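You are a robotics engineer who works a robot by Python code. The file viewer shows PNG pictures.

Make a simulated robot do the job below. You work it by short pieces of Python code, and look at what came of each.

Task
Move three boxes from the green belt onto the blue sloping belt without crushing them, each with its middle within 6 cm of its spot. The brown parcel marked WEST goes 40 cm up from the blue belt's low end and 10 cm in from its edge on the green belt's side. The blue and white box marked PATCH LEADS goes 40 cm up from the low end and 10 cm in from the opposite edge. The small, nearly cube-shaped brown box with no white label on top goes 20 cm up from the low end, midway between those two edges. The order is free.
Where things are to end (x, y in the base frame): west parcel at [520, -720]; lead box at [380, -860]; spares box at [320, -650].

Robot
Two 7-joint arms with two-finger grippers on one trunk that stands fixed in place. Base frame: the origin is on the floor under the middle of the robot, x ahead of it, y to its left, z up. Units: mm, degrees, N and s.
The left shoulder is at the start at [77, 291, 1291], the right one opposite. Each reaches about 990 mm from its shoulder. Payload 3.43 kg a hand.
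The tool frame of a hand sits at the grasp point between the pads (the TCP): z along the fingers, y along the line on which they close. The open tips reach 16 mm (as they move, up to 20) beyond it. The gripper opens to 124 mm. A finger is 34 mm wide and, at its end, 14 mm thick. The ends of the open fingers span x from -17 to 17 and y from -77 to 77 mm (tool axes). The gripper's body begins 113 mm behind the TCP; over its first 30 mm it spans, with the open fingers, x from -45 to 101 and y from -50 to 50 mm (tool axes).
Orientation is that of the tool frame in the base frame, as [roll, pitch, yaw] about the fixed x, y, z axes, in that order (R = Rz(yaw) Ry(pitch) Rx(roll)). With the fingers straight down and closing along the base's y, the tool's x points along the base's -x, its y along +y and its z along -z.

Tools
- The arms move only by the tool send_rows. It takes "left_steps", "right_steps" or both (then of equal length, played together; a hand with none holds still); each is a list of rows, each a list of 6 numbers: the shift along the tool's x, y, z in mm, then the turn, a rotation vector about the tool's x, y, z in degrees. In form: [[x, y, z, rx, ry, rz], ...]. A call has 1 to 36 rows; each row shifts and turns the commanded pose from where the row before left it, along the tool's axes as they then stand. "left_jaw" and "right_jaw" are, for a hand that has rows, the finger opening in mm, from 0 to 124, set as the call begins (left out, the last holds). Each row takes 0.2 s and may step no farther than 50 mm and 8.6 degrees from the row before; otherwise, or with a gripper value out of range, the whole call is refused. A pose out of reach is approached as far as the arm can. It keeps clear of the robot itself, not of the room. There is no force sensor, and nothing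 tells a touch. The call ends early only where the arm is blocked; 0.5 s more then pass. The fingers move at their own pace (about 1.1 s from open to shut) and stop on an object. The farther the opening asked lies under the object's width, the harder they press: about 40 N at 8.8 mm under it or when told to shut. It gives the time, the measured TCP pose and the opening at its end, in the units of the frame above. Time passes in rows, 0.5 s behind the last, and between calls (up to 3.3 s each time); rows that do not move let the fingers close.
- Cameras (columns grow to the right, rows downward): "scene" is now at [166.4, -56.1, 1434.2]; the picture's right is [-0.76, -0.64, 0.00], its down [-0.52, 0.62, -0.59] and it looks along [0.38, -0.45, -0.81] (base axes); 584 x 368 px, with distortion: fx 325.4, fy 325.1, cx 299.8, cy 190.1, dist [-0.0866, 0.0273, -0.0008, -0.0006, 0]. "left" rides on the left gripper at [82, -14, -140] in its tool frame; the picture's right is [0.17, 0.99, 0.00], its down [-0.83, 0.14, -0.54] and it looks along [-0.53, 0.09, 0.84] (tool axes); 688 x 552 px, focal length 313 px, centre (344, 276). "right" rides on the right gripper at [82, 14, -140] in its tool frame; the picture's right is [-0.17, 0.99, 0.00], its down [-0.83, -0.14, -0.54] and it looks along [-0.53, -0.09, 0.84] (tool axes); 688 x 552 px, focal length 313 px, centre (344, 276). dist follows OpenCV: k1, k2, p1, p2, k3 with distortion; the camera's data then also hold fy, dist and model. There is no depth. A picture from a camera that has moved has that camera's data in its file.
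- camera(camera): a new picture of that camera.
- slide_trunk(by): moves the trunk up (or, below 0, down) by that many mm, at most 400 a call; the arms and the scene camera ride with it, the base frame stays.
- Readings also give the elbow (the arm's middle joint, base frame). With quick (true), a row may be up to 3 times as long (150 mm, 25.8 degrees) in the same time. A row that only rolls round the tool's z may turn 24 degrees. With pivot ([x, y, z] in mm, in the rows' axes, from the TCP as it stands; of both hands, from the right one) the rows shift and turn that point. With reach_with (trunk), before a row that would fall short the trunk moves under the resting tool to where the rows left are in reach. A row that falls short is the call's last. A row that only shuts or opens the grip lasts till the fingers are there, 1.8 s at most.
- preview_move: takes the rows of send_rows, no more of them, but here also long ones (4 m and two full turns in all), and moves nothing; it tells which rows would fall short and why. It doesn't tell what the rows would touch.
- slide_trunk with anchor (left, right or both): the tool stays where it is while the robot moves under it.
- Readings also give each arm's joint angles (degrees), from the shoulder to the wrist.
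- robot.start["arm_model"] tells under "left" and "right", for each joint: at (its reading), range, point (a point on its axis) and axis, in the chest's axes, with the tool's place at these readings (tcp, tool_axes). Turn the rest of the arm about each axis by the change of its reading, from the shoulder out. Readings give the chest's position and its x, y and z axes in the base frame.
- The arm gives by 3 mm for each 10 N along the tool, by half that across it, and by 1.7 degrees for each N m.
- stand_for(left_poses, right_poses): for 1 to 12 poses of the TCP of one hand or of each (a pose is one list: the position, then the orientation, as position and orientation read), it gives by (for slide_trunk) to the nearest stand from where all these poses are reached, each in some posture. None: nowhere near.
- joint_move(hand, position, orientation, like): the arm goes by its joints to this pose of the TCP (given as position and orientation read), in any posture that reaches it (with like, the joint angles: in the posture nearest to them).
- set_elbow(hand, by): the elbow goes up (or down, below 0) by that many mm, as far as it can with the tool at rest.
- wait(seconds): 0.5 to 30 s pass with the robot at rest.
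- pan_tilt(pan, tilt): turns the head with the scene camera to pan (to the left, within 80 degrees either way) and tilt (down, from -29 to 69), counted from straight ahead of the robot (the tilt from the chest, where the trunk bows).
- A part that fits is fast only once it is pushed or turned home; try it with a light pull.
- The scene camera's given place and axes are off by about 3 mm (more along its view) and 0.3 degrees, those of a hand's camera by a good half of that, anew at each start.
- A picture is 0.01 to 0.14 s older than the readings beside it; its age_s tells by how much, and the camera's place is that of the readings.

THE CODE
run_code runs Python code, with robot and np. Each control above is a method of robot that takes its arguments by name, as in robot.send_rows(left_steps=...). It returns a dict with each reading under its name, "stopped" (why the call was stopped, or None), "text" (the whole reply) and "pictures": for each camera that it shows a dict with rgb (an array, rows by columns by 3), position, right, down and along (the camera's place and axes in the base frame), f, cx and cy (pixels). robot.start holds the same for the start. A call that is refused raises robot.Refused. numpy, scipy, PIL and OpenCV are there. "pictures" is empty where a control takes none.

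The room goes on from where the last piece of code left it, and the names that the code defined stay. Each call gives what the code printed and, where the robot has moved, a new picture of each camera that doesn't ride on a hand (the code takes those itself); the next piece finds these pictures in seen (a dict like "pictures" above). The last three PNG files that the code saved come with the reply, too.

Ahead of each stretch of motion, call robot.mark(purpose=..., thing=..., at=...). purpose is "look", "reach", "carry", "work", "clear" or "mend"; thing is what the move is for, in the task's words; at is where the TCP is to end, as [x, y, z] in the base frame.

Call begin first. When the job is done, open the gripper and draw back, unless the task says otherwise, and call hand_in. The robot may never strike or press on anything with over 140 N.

Request:
begin()

```text
The code runs in /workdir/runs/start0.
time: 0.0
left_position: [431.4, -36.5, 1265.5]
left_orientation: [-179.9, 0.0, 180.0]
left_width: 123.7
left_joint angles: [169.6, -2.7, -102.1, 92.2, -71.9, 51.2, -172.3]
left_elbow: [321.2, 241.2, 1591.1]
right_position: [397.3, -564.0, 1133.0]
right_orientation: [-179.9, 0.0, 180.0]
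right_width: 124.2
right_joint angles: [24.9, 135.2, -10.3, 117.7, -54.8, 33.2, 125.3]
right_elbow: [121.7, -564.8, 1557.6]
trunk travel left (down, up): [-447.0, 143.0]
chest position: [59.6, -0.3, 1299.5]
chest axes: [[0.8851, 0.0002, -0.4654], [-0.0002, 1.0, 0.0], [0.4654, 0.0001, 0.8851]]
head pan, tilt: [-49.9, 53.8]
at 0 s; pictures: scene
```

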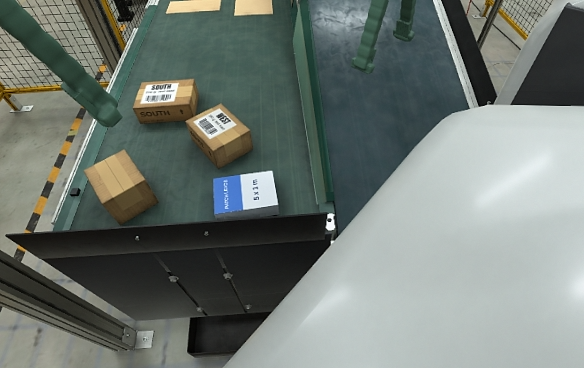

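```python
import numpy as np, cv2, json
from PIL import Image
def show(d,ind=0):
    for k,v in d.items():
        if isinstance(v,dict):
            print(' '*ind+str(k)); show(v,ind+2)
        elif isinstance(v,np.ndarray) and v.size>20: print(' '*ind+str(k),v.shape)
        else: print(' '*ind+str(k),v)
show(robot.start)
P={}
for c in ['scene','left','right']:
    r=robot.camera(camera=c)
    P[c]=r['pictures'][c]
    show(P[c])
im=Image.fromarray(P['scene']['rgb']).resize((584*3,368*3),Image.LANCZOS); im.save('scene0.png')
Image.fromarray(P['left']['rgb']).resize((688*2,552*2),Image.LANCZOS).save('left0.png')
Image.fromarray(P['right']['rgb']).resize((688*2,552*2),Image.LANCZOS).save('right0.png')
```

```text
stopped None
text time: 0.0
left_position: [431.4, -36.5, 1265.5]
left_orientation: [-179.9, 0.0, 180.0]
left_width: 123.7
left_joint angles: [169.6, -2.7, -102.1, 92.2, -71.9, 51.2, -172.3]
left_elbow: [321.2, 241.2, 1591.1]
right_position: [397.3, -564.0, 1133.0]
right_orientation: [-179.9, 0.0, 180.0]
right_width: 124.2
right_joint angles: [24.9, 135.2, -10.3, 117.7, -54.8, 33.2, 125.3]
right_elbow: [121.7, -564.8, 1557.6]
trunk travel left (down, up): [-447.0, 143.0]
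chest position: [59.6, -0.3, 1299.5]
chest axes: [[0.8851, 0.0002, -0.4654], [-0.0002, 1.0, 0.0], [0.4654, 0.0001, 0.8851]]
head pan, tilt: [-49.9, 53.8]
time 0.0
left_position [431.4, -36.5, 1265.5]
left_orientation [-179.9, 0.0, 180.0]
left_width 123.7
left_joint angles [169.6, -2.7, -102.1, 92.2, -71.9, 51.2, -172.3]
left_elbow [321.2, 241.2, 1591.1]
right_position [397.3, -564.0, 1133.0]
right_orientation [-179.9, 0.0, 180.0]
right_width 124.2
right_joint angles [24.9, 135.2, -10.3, 117.7, -54.8, 33.2, 125.3]
right_elbow [121.7, -564.8, 1557.6]
trunk travel left (down, up) [-447.0, 143.0]
chest position [59.6, -0.3, 1299.5]
chest axes [[0.8851, 0.0002, -0.4654], [-0.0002, 1.0, 0.0], [0.4654, 0.0001, 0.8851]]
head pan, tilt [-49.9, 53.8]
pictures
  scene
    position [ 166.4  -56.1 1434.2]
    right [-0.7646 -0.6445  0.    ]
    down [-0.5204  0.6173 -0.59  ]
    along [ 0.3803 -0.4511 -0.8074]
    f 325.4
    cx 299.8
    cy 190.1
    fy 325.1
    dist [-0.0866  0.0273 -0.0008 -0.0006  0.    ]
    model radial
    age_s 0.03
    rgb (368, 584, 3)
  right
    position [ 315.6 -550.4 1271.6]
    right [1.648e-01 9.863e-01 9.000e-04]
    down [ 0.8309 -0.1393  0.5387]
    along [ 0.5314 -0.088  -0.8425]
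    f 313.1
    cx 344.0
    cy 276.0
    age_s 0.043
    rgb (552, 688, 3)
  left
    position [ 350.6  -52.  1404.2]
    right [-1.67e-01  9.86e-01  9.00e-04]
    down [0.8303 0.1401 0.5395]
    along [ 0.5317  0.0909 -0.842 ]
    f 313.1
    cx 344.0
    cy 276.0
    age_s 0.036
    rgb (552, 688, 3)
arm_model
  left
    at [169.6, -2.66, -102.09, 92.19, -71.9, 51.15, -172.32]
    range [[-66.0, 170.0], [-23.0, 147.0], [-147.0, 147.0], [2.0, 144.0], [-84.0, 84.0], [-115.0, 115.0], [-172.0, 172.0]]
    point [[20.0, 216.0, 0.0], [20.0, 291.0, 0.0], [40.8, 285.6, 113.4], [95.8, 241.8, 375.4], [154.2, -28.8, 373.9], [232.5, -37.1, 358.2], [258.1, -37.1, 309.5]]
    axis [[0.0, -1.0, 0.0], [-0.9836, 0.0, 0.1806], [-0.1804, 0.0463, -0.9825], [0.9635, 0.2091, -0.167], [-0.1878, 0.0836, -0.9786], [0.118, 0.9911, 0.0621], [-0.4653, 0.0, 0.8851]]
    slides [False, False, False, False, False, False, False]
    tcp [346.5, -37.1, 141.3]
    tool_axes [[-0.8851, -0.0003, -0.4653], [-0.0003, 1.0, -0.0001], [0.4653, 0.0, -0.8851]]
  right
    at [24.92, 135.24, -10.26, 117.68, -54.77, 33.23, 125.33]
    range [[-66.0, 170.0], [-23.0, 147.0], [-147.0, 147.0], [2.0, 144.0], [-84.0, 84.0], [-115.0, 115.0], [-172.0, 172.0]]
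    point [[20.0, -216.1, 0.0], [20.0, -291.0, 0.0], [-14.5, -372.2, 74.3], [-64.8, -566.0, 257.5], [209.1, -528.8, 271.3], [262.9, -564.6, 223.6], [288.4, -564.6, 174.9]]
    axis [[0.0, -1.0, 0.0], [-0.9069, 0.0, -0.4214], [-0.2992, -0.7041, 0.644], [-0.1303, 0.6988, 0.7034], [0.1741, -0.6823, 0.7101], [0.7221, 0.5787, 0.379], [0.4647, 0.0002, -0.8855]]
    slides [False, False, False, False, False, False, False]
    tcp [376.7, -564.6, 6.7]
    tool_axes [[-0.8855, -0.0005, -0.4647], [-0.0005, 1.0, -0.0001], [0.4647, 0.0002, -0.8855]]
position [ 166.4  -56.1 1434.2]
right [-0.7646 -0.6445  0.    ]
down [-0.5204  0.6173 -0.59  ]
along [ 0.3803 -0.4511 -0.8074]
f 325.4
cx 299.8
cy 190.1
fy 325.1
dist [-0.0866  0.0273 -0.0008 -0.0006  0.    ]
model radial
age_s 0.03
rgb (368, 584, 3)
position [ 350.6  -52.  1404.2]
right [-1.67e-01  9.86e-01  9.00e-04]
down [0.8303 0.1401 0.5395]
along [ 0.5317  0.0909 -0.842 ]
f 313.1
cx 344.0
cy 276.0
age_s 0.036
rgb (552, 688, 3)
position [ 315.6 -550.4 1271.6]
right [1.648e-01 9.863e-01 9.000e-04]
down [ 0.8309 -0.1393  0.5387]
along [ 0.5314 -0.088  -0.8425]
f 313.1
cx 344.0
cy 276.0
age_s 0.043
rgb (552, 688, 3)
at 0 s; pictures: scene0.png, left0.png, right0.png
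```

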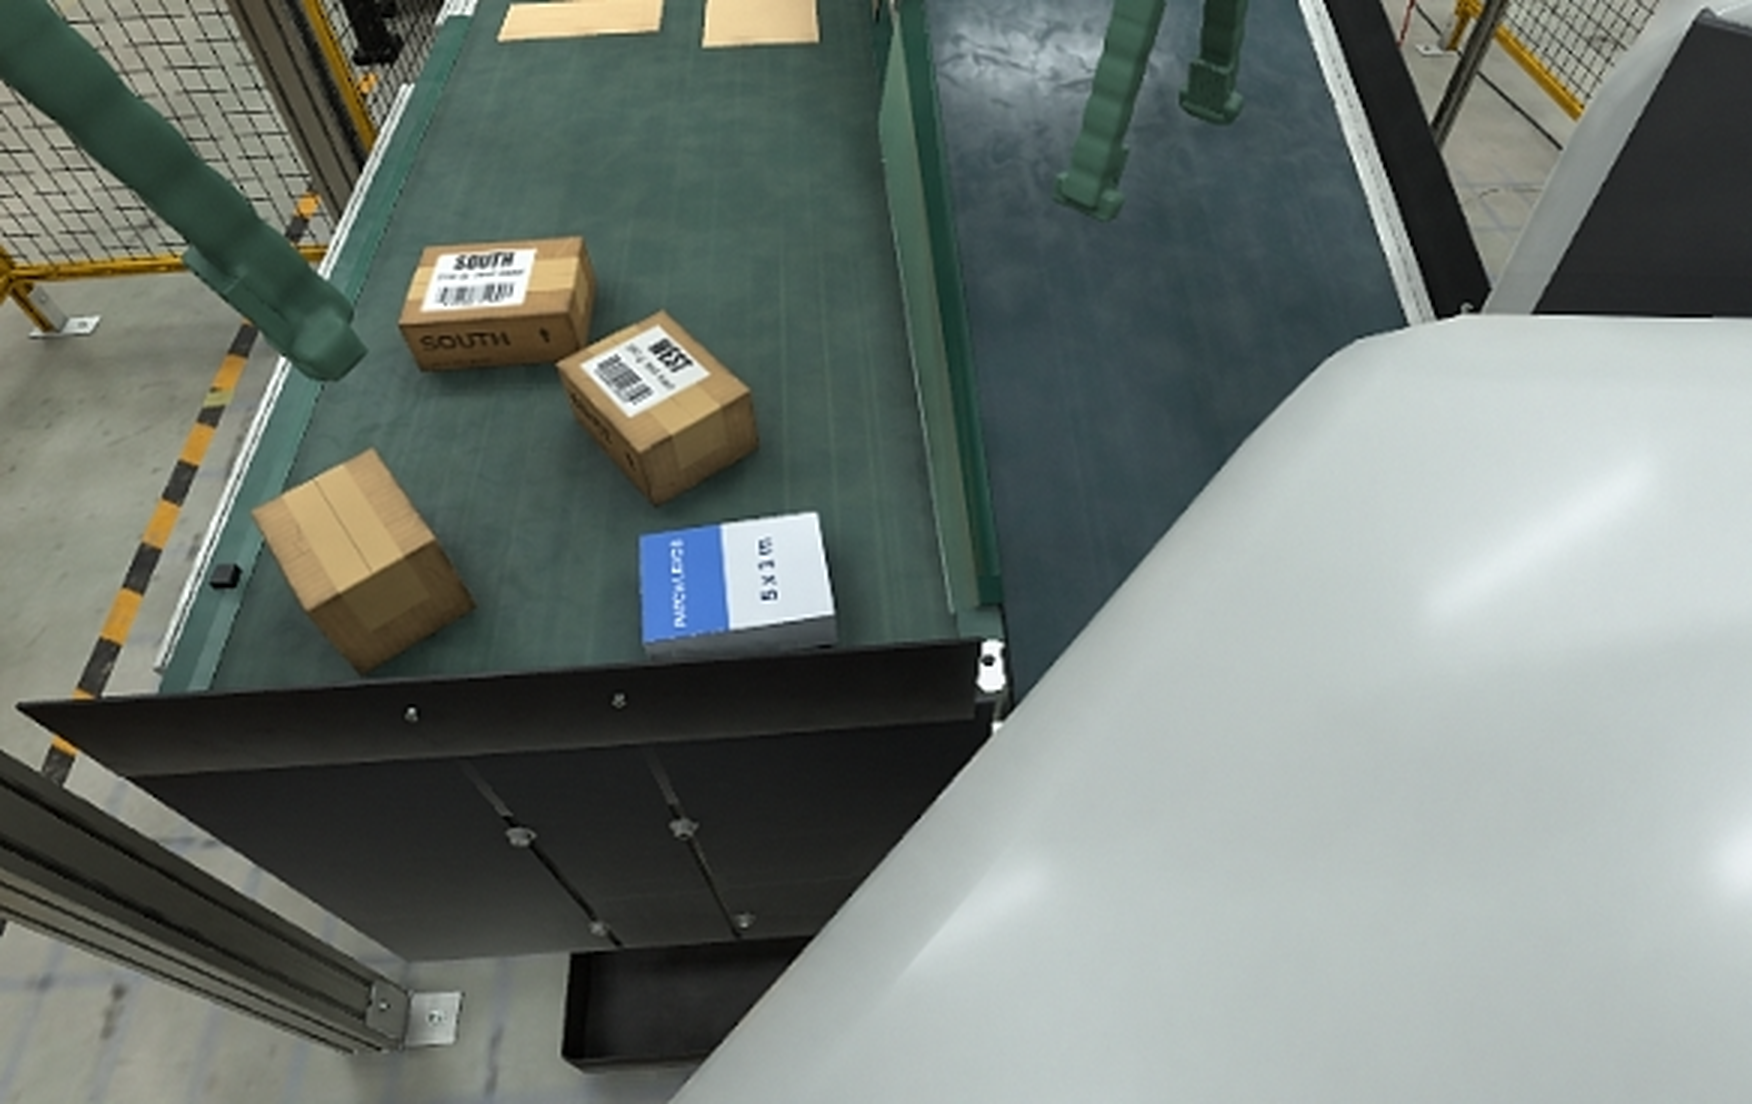

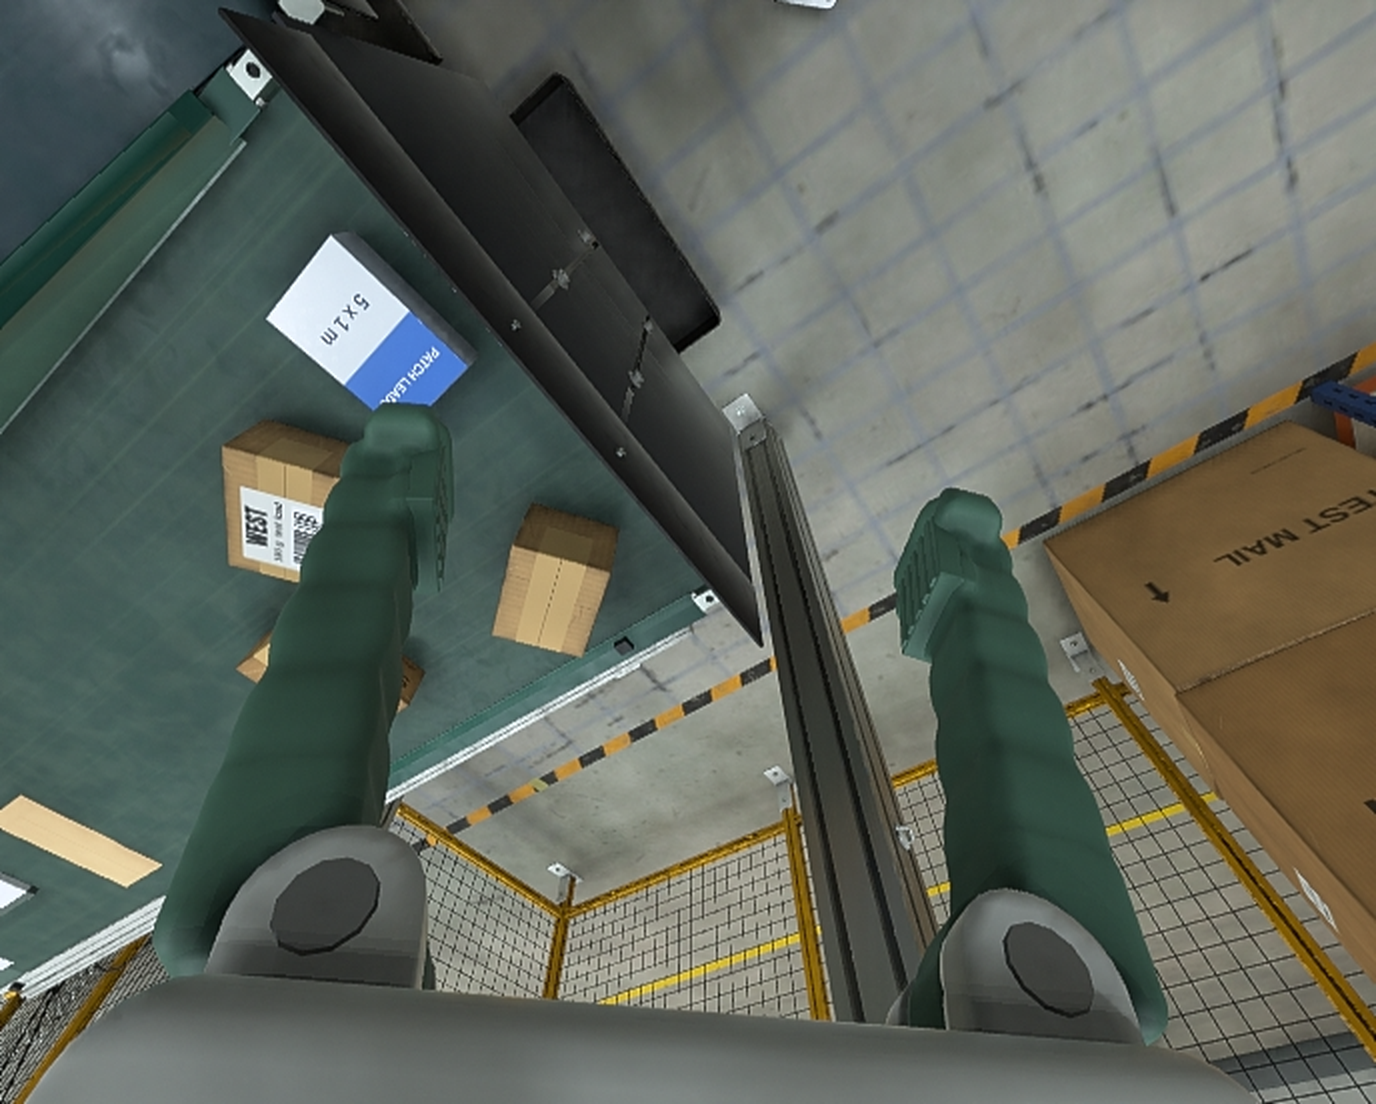

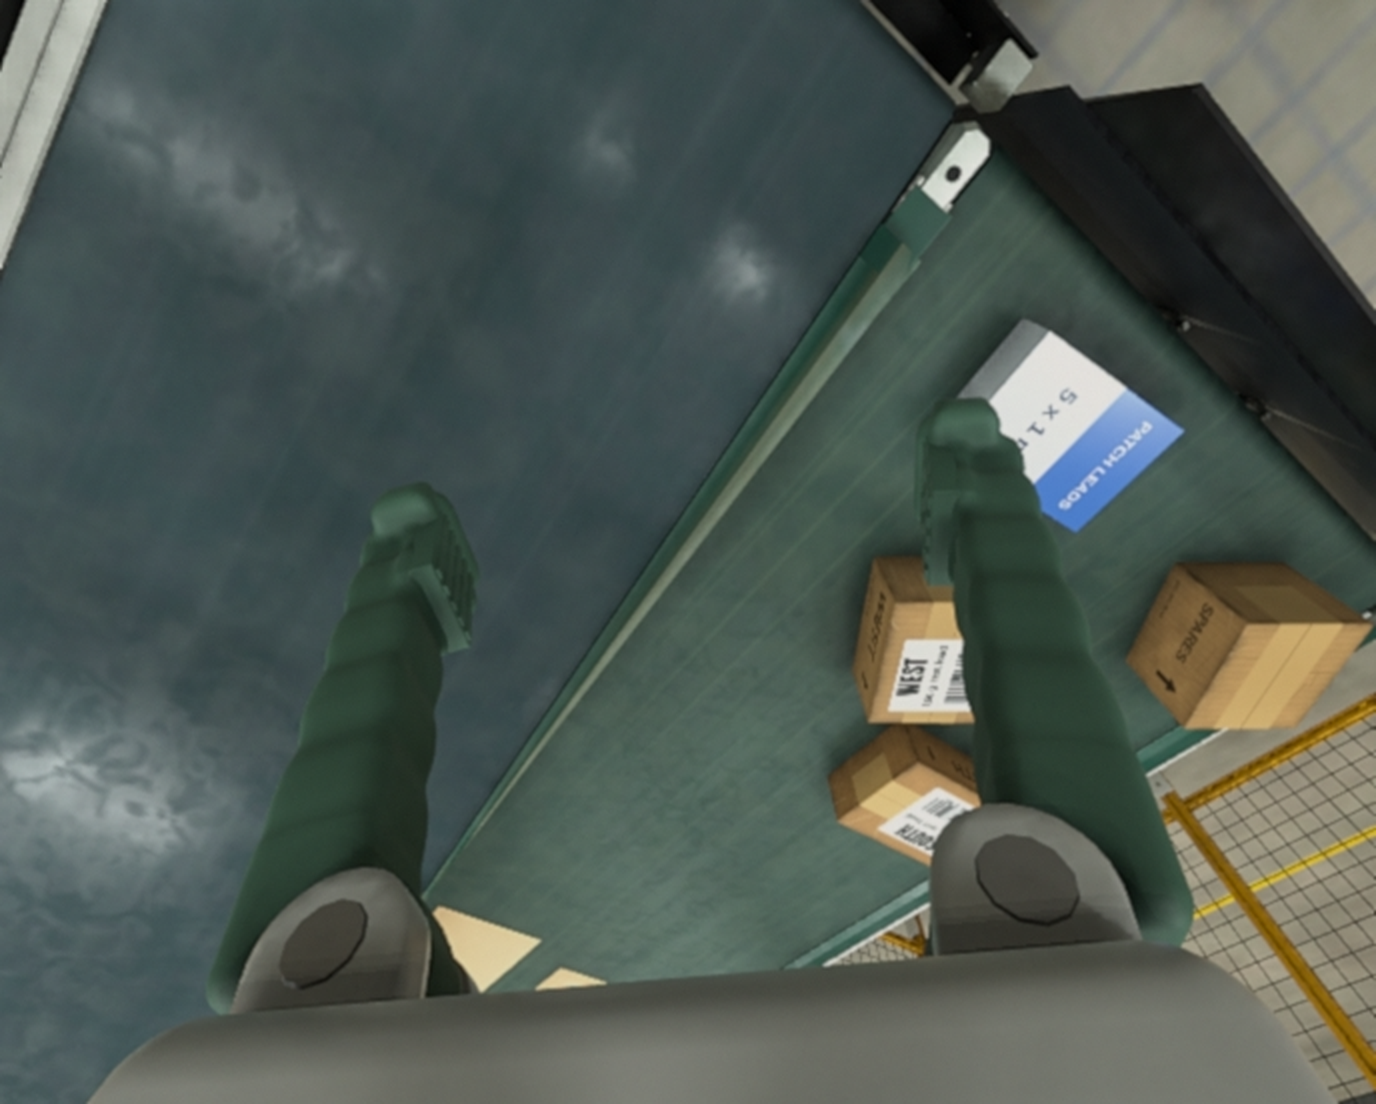

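```python
from PIL import ImageDraw
def ray(p,uv):
    u,v=uv
    if 'dist' in p:
        K=np.array([[p['f'],0,p['cx']],[0,p.get('fy',p['f']),p['cy']],[0,0,1.]])
        x,y=cv2.undistortPoints(np.array([[[u,v]]],float),K,np.array(p['dist'],float))[0,0]
    else:
        x=(u-p['cx'])/p['f']; y=(v-p['cy'])/p['f']
    d=np.array(p['along'])+x*np.array(p['right'])+y*np.array(p['down'])
    return np.array(p['position'],float),d/np.linalg.norm(d)
def proj(p,X):
    X=np.atleast_2d(np.array(X,float))-np.array(p['position'])
    R=np.array([p['right'],p['down'],p['along']])
    c=X@R.T
    x=c[:,0]/c[:,2]; y=c[:,1]/c[:,2]
    if 'dist' in p:
        k1,k2,p1,p2,k3=p['dist']; r2=x*x+y*y
        f=1+k1*r2+k2*r2**2+k3*r2**3
        x,y=x*f+2*p1*x*y+p2*(r2+2*x*x), y*f+p1*(r2+2*y*y)+2*p2*x*y
    return np.stack([p['cx']+p['f']*x,p['cy']+p.get('fy',p['f'])*y],1)
def tri(obs):
    A=np.zeros((3,3));b=np.zeros(3)
    for p,uv in obs:
        o,d=ray(p,uv); M=np.eye(3)-np.outer(d,d); A+=M;b+=M@o
    X=np.linalg.solve(A,b)
    return X,[np.round(proj(p,X)[0]-uv,1) for p,uv in obs]
def onz(p,uv,z):
    o,d=ray(p,uv); return o+d*(z-o[2])/d[2]
def crop(p,box,s,name,pts=None,lines=None,grid=10):
    x0,y0,x1,y1=box
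    im=Image.fromarray(p['rgb']).crop(box).resize(((x1-x0)*s,(y1-y0)*s),Image.BICUBIC)
    d=ImageDraw.Draw(im)
    T=lambda u,v:((u-x0+.5)*s,(v-y0+.5)*s)
    if grid:
      for u in range((x0//grid+1)*grid,x1,grid):
        x=T(u,0)[0]; d.line([x,0,x,8],fill='yellow'); d.text((x+2,8),str(u),fill='yellow')
      for v in range((y0//grid+1)*grid,y1,grid):
        y=T(0,v)[1]; d.line([0,y,8,y],fill='yellow'); d.text((10,y-4),str(v),fill='yellow')
    if pts is not None:
        for u,v in pts:
            x,y=T(u,v); d.ellipse([x-3,y-3,x+3,y+3],outline='red')
    if lines is not None:
        for a,b in lines: d.line([*T(*a),*T(*b)],fill='red')
    im.save(name)
crop(P['scene'],(70,65,300,235),7,'a.png')
crop(P['left'],(95,100,325,370),5,'b.png')
crop(P['right'],(400,140,688,440),5,'c.png')
```

```text
at 0 s; pictures: a.png, b.png, c.png
```

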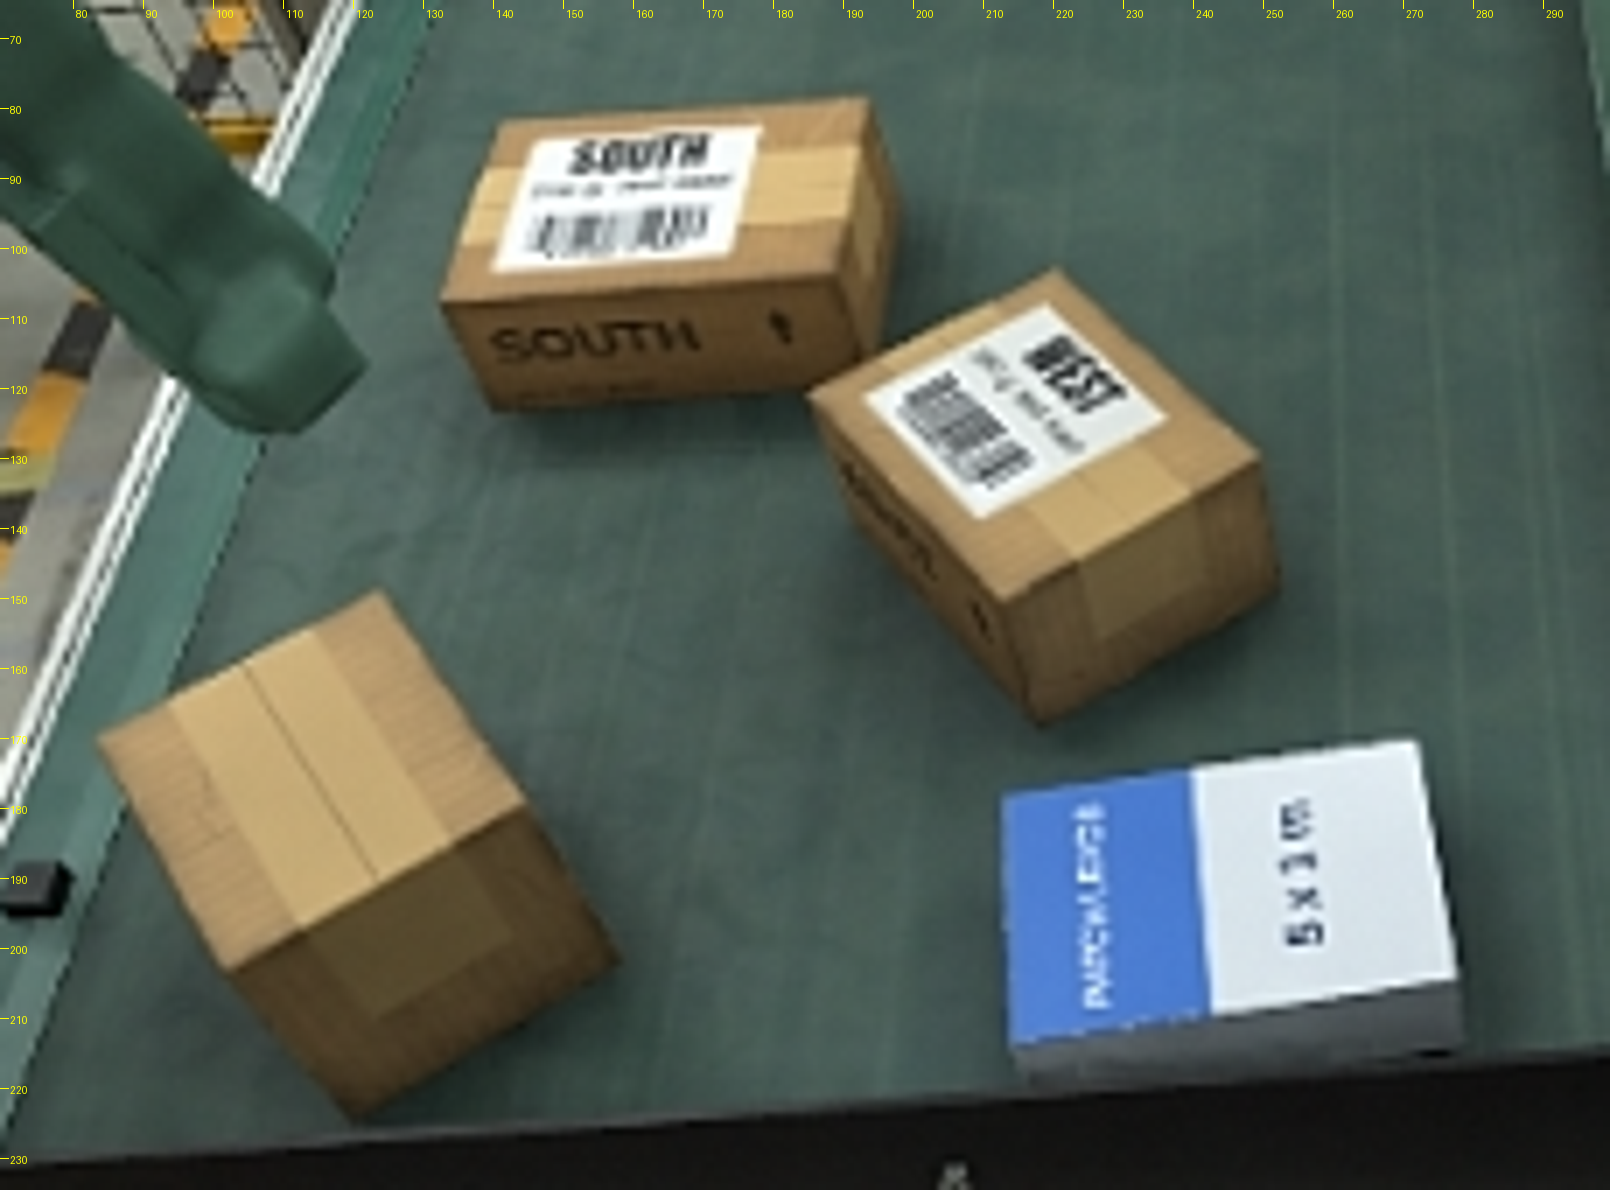

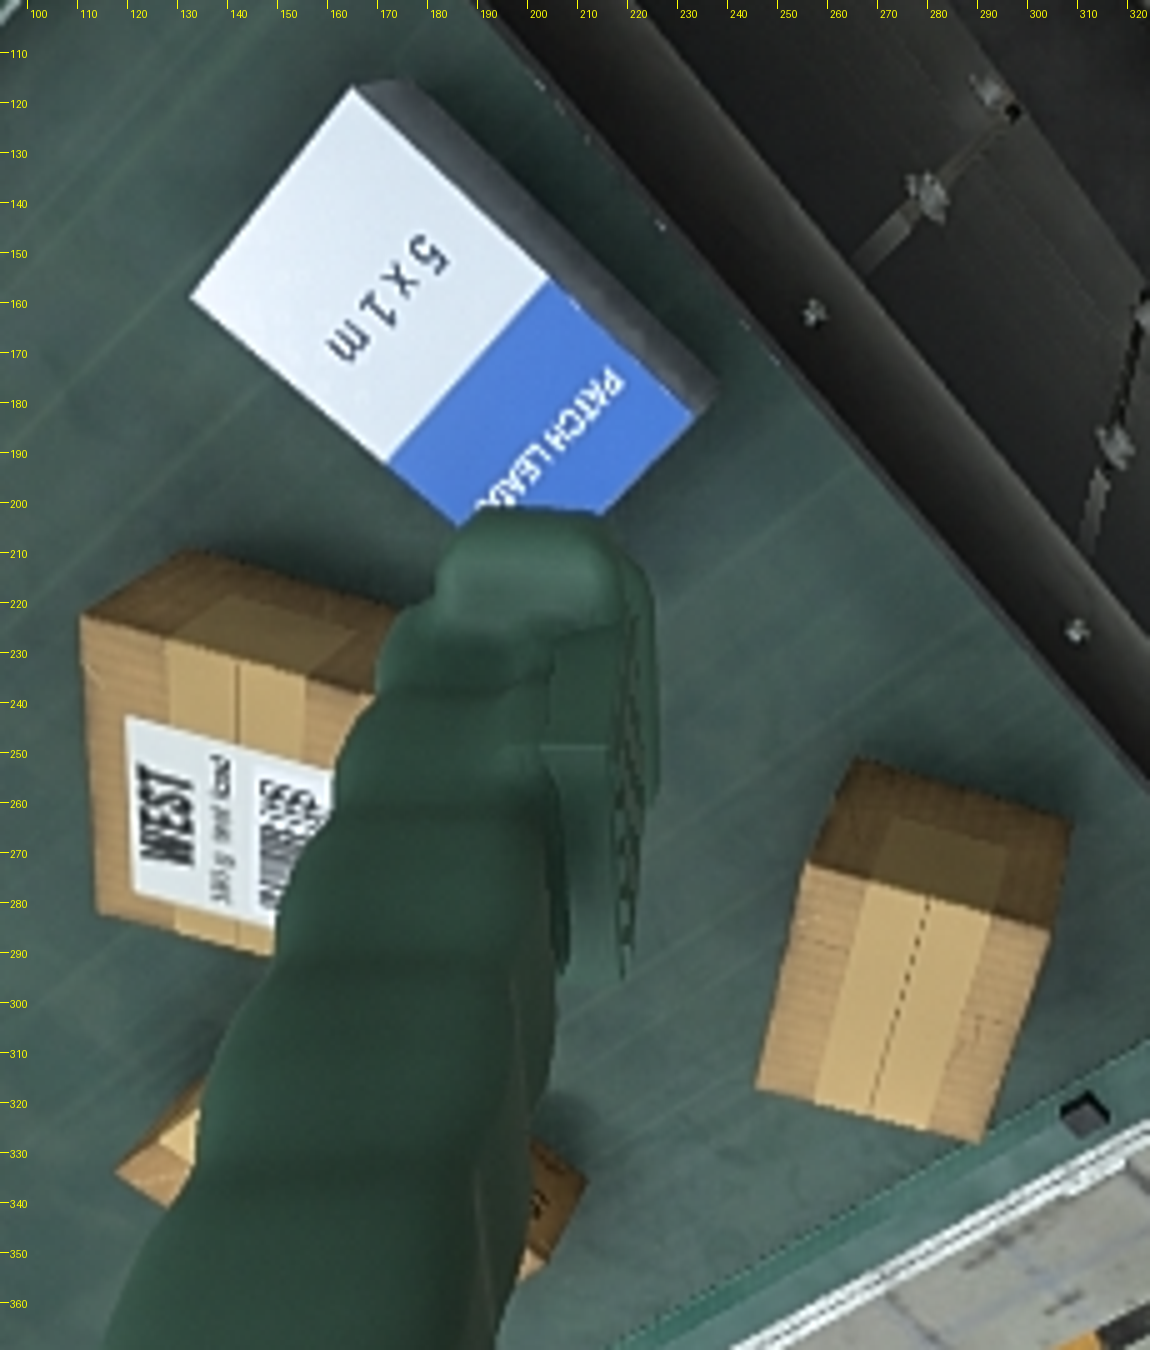

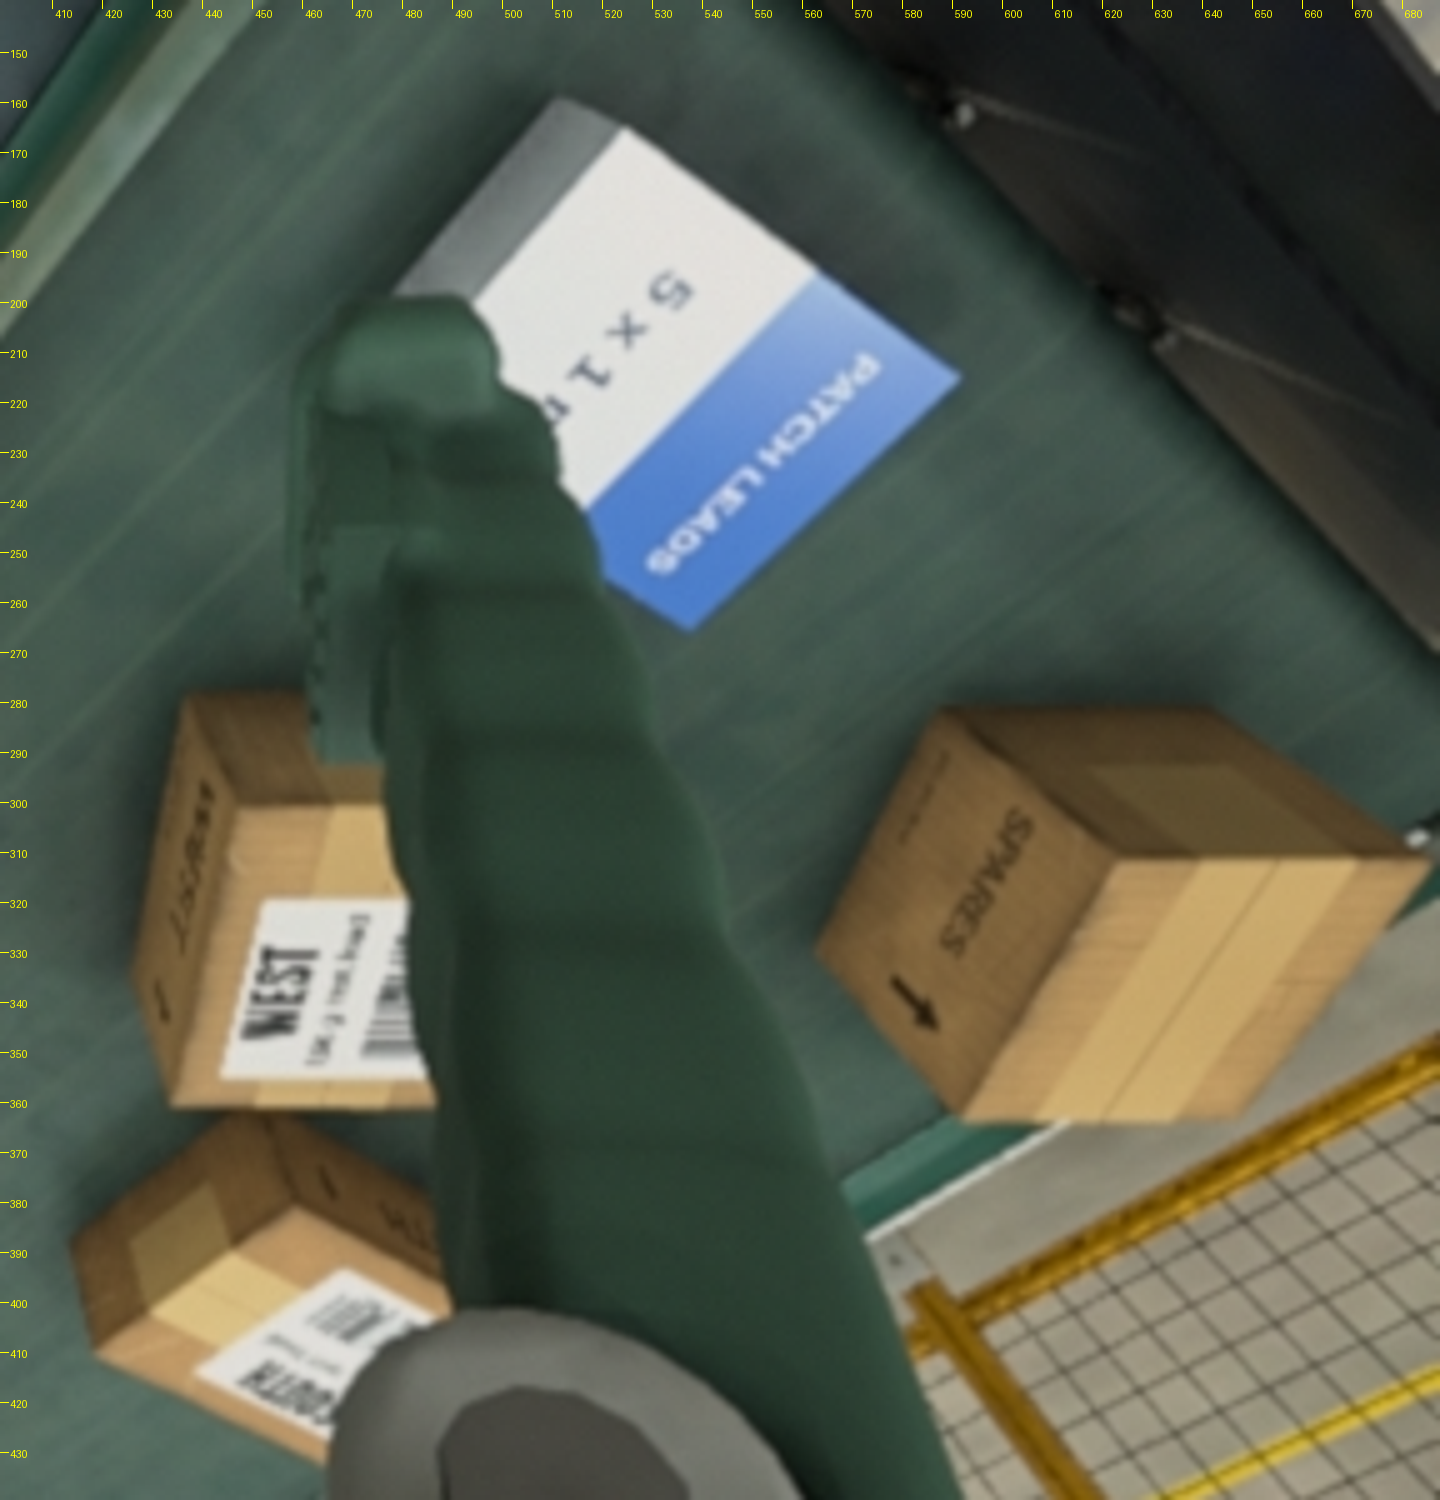

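```python
S=lambda x,y:(P['scene'],np.array([70+x/7-.5,65+y/7-.5]))
L=lambda x,y:(P['left'],np.array([95+x/5-.5,100+y/5-.5]))
Rr=lambda x,y:(P['right'],np.array([400+x/5-.5,140+y/5-.5]))
obs={
'sp_t_nearR':[S(527,803),L(806,862),Rr(1118,858)],
'sp_t_nearL':[S(228,972),L(1050,932),Rr(1433,860)],
'sp_t_farR':[S(381,590),L(755,1087),Rr(960,1122)],
'sp_t_farL':[S(96,738),L(982,1143),Rr(1238,1120)],
'sp_b_nearR':[S(622,962),L(858,757),Rr(940,708)],
'sp_b_nearL':[S(357,1122),L(1074,820),Rr(1208,706)],
'sp_b_farR':[Rr(815,950)],
'w_t_nearR':[S(1260,457),L(80,616),Rr(236,806)],
'w_t_farR':[S(1057,267),L(97,911),Rr(171,1106)],
'w_t_nearL':[S(1003,600)],
'w_t_farL':[S(807,397)],
'w_b_nearR':[S(1282,592),L(190,548),Rr(186,692)],
'w_b_nearL':[S(1042,728)],
'w_b_farR':[Rr(130,975)],
'w_lab1':[S(1168,416),L(125,715),Rr(264,899)],
'w_lab2':[S(1045,304),L(134,890),Rr(220,1078)],
'l_t_nearR':[S(1457,977),L(352,86),Rr(625,127)],
'l_t_nearL':[S(1010,1044),L(695,417),Rr(962,377)],
'l_t_farR':[S(1417,740),L(189,297)],
'l_t_farL':[S(1002,795),Rr(691,632)],
'l_b_nearR':[L(405,78),Rr(559,95)],
'l_b_nearL':[L(719,385)],
'l_mid_near':[S(1213,1014),L(550,277),Rr(819,270)],
'l_mid_far':[S(1192,769),L(387,463)],
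's_t_nearR':[S(838,272),Rr(297,1206)],
's_t_farR':[S(868,97),L(115,1171),Rr(96,1354)],
's_t_nearL':[S(441,301)],
's_t_farL':[S(501,121)],
's_b_nearL':[S(493,411),L(588,1183)],
}
X={}
for k,o in obs.items():
    if len(o)>1:
        X[k],e=tri(o); print(k,X[k].round(1),e)
```

```text
sp_t_nearR [ 697.7 -167.   886.7] [array([0.9, 0.7]), array([0.1, 0.5]), array([0.5, 0.9])]
sp_t_nearL [713.5 -70.3 887.8] [array([0.5, 0.6]), array([-0.1,  0.2]), array([0.3, 0.7])]
sp_t_farR [ 815.3 -186.5  887.6] [array([0.6, 0.6]), array([0. , 0.3]), array([0.3, 0.7])]
sp_t_farL [831.1 -88.8 887.4] [array([0.5, 0.8]), array([-0.2,  0.3]), array([0.4, 0.8])]
sp_b_nearR [ 698.3 -165.8  799.2] [array([0.6, 0.7]), array([-0.3,  0.6]), array([0.4, 0.4])]
sp_b_nearL [714.2 -69.5 798.7] [array([0.4, 0.8]), array([-0.4,  0.3]), array([0.3, 0.5])]
w_t_nearR [ 648.  -435.8  866.4] [array([1.1, 0.6]), array([0.5, 0.6]), array([0.5, 1.1])]
w_t_farR [ 783.9 -458.7  867.5] [array([0.9, 0.7]), array([0.2, 0.7]), array([0.4, 0.8])]
w_b_nearR [ 647.8 -434.9  797.5] [array([0.8, 0.4]), array([0.3, 0.6]), array([0.4, 0.6])]
w_lab1 [ 686.5 -427.   869.2] [array([1. , 0.7]), array([0.2, 0.7]), array([0.5, 0.9])]
w_lab2 [ 770.4 -441.   868.2] [array([0.9, 0.6]), array([0.2, 0.9]), array([0.4, 0.5])]
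l_t_nearR [ 455.7 -327.7  839.6] [array([1.1, 0.9]), array([-0.2,  1. ]), array([0.7, 1. ])]
l_t_nearL [ 545.4 -220.4  839.1] [array([0.9, 0.7]), array([-0. ,  0.6]), array([0.5, 0.9])]
l_t_farR [ 527.2 -383.9  851.9] [array([ 0. , -0.1]), array([ 0.2, -0. ])]
l_t_farL [ 623.9 -283.8  837.9] [array([0.5, 0.6]), array([0.3, 1.1])]
l_b_nearR [ 455.3 -328.3  799.4] [array([ 0. , -0.4]), array([-0.1,  0.4])]
l_mid_near [ 504.9 -268.6  839.6] [array([0.9, 0.7]), array([-0.1,  0.7]), array([0.5, 0.9])]
l_mid_far [ 575.2 -326.1  851.9] [array([-0.1,  0.2]), array([-0.4,  0. ])]
s_t_nearR [ 862.6 -407.8  857.4] [array([0.3, 0.6]), array([0.1, 0.9])]
s_t_farR [ 945.5 -490.5  857.5] [array([0.9, 0.5]), array([0.3, 0.8]), array([0.3, 0.5])]
s_b_nearL [ 956.  -288.5  816.7] [array([ 0., -0.]), array([ 0., -0.])]
at 0 s; pictures: none, as the robot has not moved
```

```python
from scipy.optimize import least_squares
for k in obs: obs[k]=[(p,uv+0.5) for p,uv in obs[k]]
def corner(par,key):
    cx,cy,th,a,b,zt,zb=par  # a: near->far ; b: R->L
    t=np.radians(th); u=np.array([np.cos(t),np.sin(t)]); v=np.array([-np.sin(t),np.cos(t)])
    xy=np.array([cx,cy])+u*a/2*(1 if 'far' in key else -1)+v*b/2*(1 if key.endswith('L') else -1)
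    return np.array([*xy,zt if '_t_' in key else zb])
B={}
for pre,init in dict(sp=[765,-128,-9,120,100,887,799],w=[725,-390,-9,140,110,867,799],l=[540,-305,-40,100,140,839,799],s=[950,-400,-45,110,150,857,799]).items():
    ks=[k for k in obs if k.startswith(pre+'_t_') or k.startswith(pre+'_b_')]
    f=lambda par:np.concatenate([proj(p,corner(par,k))[0]-uv for k in ks for p,uv in obs[k]])
    r=least_squares(f,init); B[pre]=r.x; print(pre,r.x.round(1),np.abs(r.fun).max().round(2),r.fun.std().round(2))
crop(P['scene'],(270,0,520,260),5,'a.png')
crop(P['left'],(0,0,200,230),6,'b.png')
crop(P['right'],(380,0,620,200),6,'c.png')
```

```text
sp [ 764.9 -127.3   -9.4  118.9   98.3  886.8  798.9] 0.93 0.35
w [ 725.1 -393.3   -9.7  138.4  108.5  866.7  797.4] 0.65 0.27
l [ 538.9 -305.8  -39.8  100.   139.6  838.9  799.9] 0.88 0.31
s [ 959.5 -392.4  -44.9  117.6  158.9  857.8  800.4] 0.41 0.2
at 0 s; pictures: a.png, b.png, c.png
```

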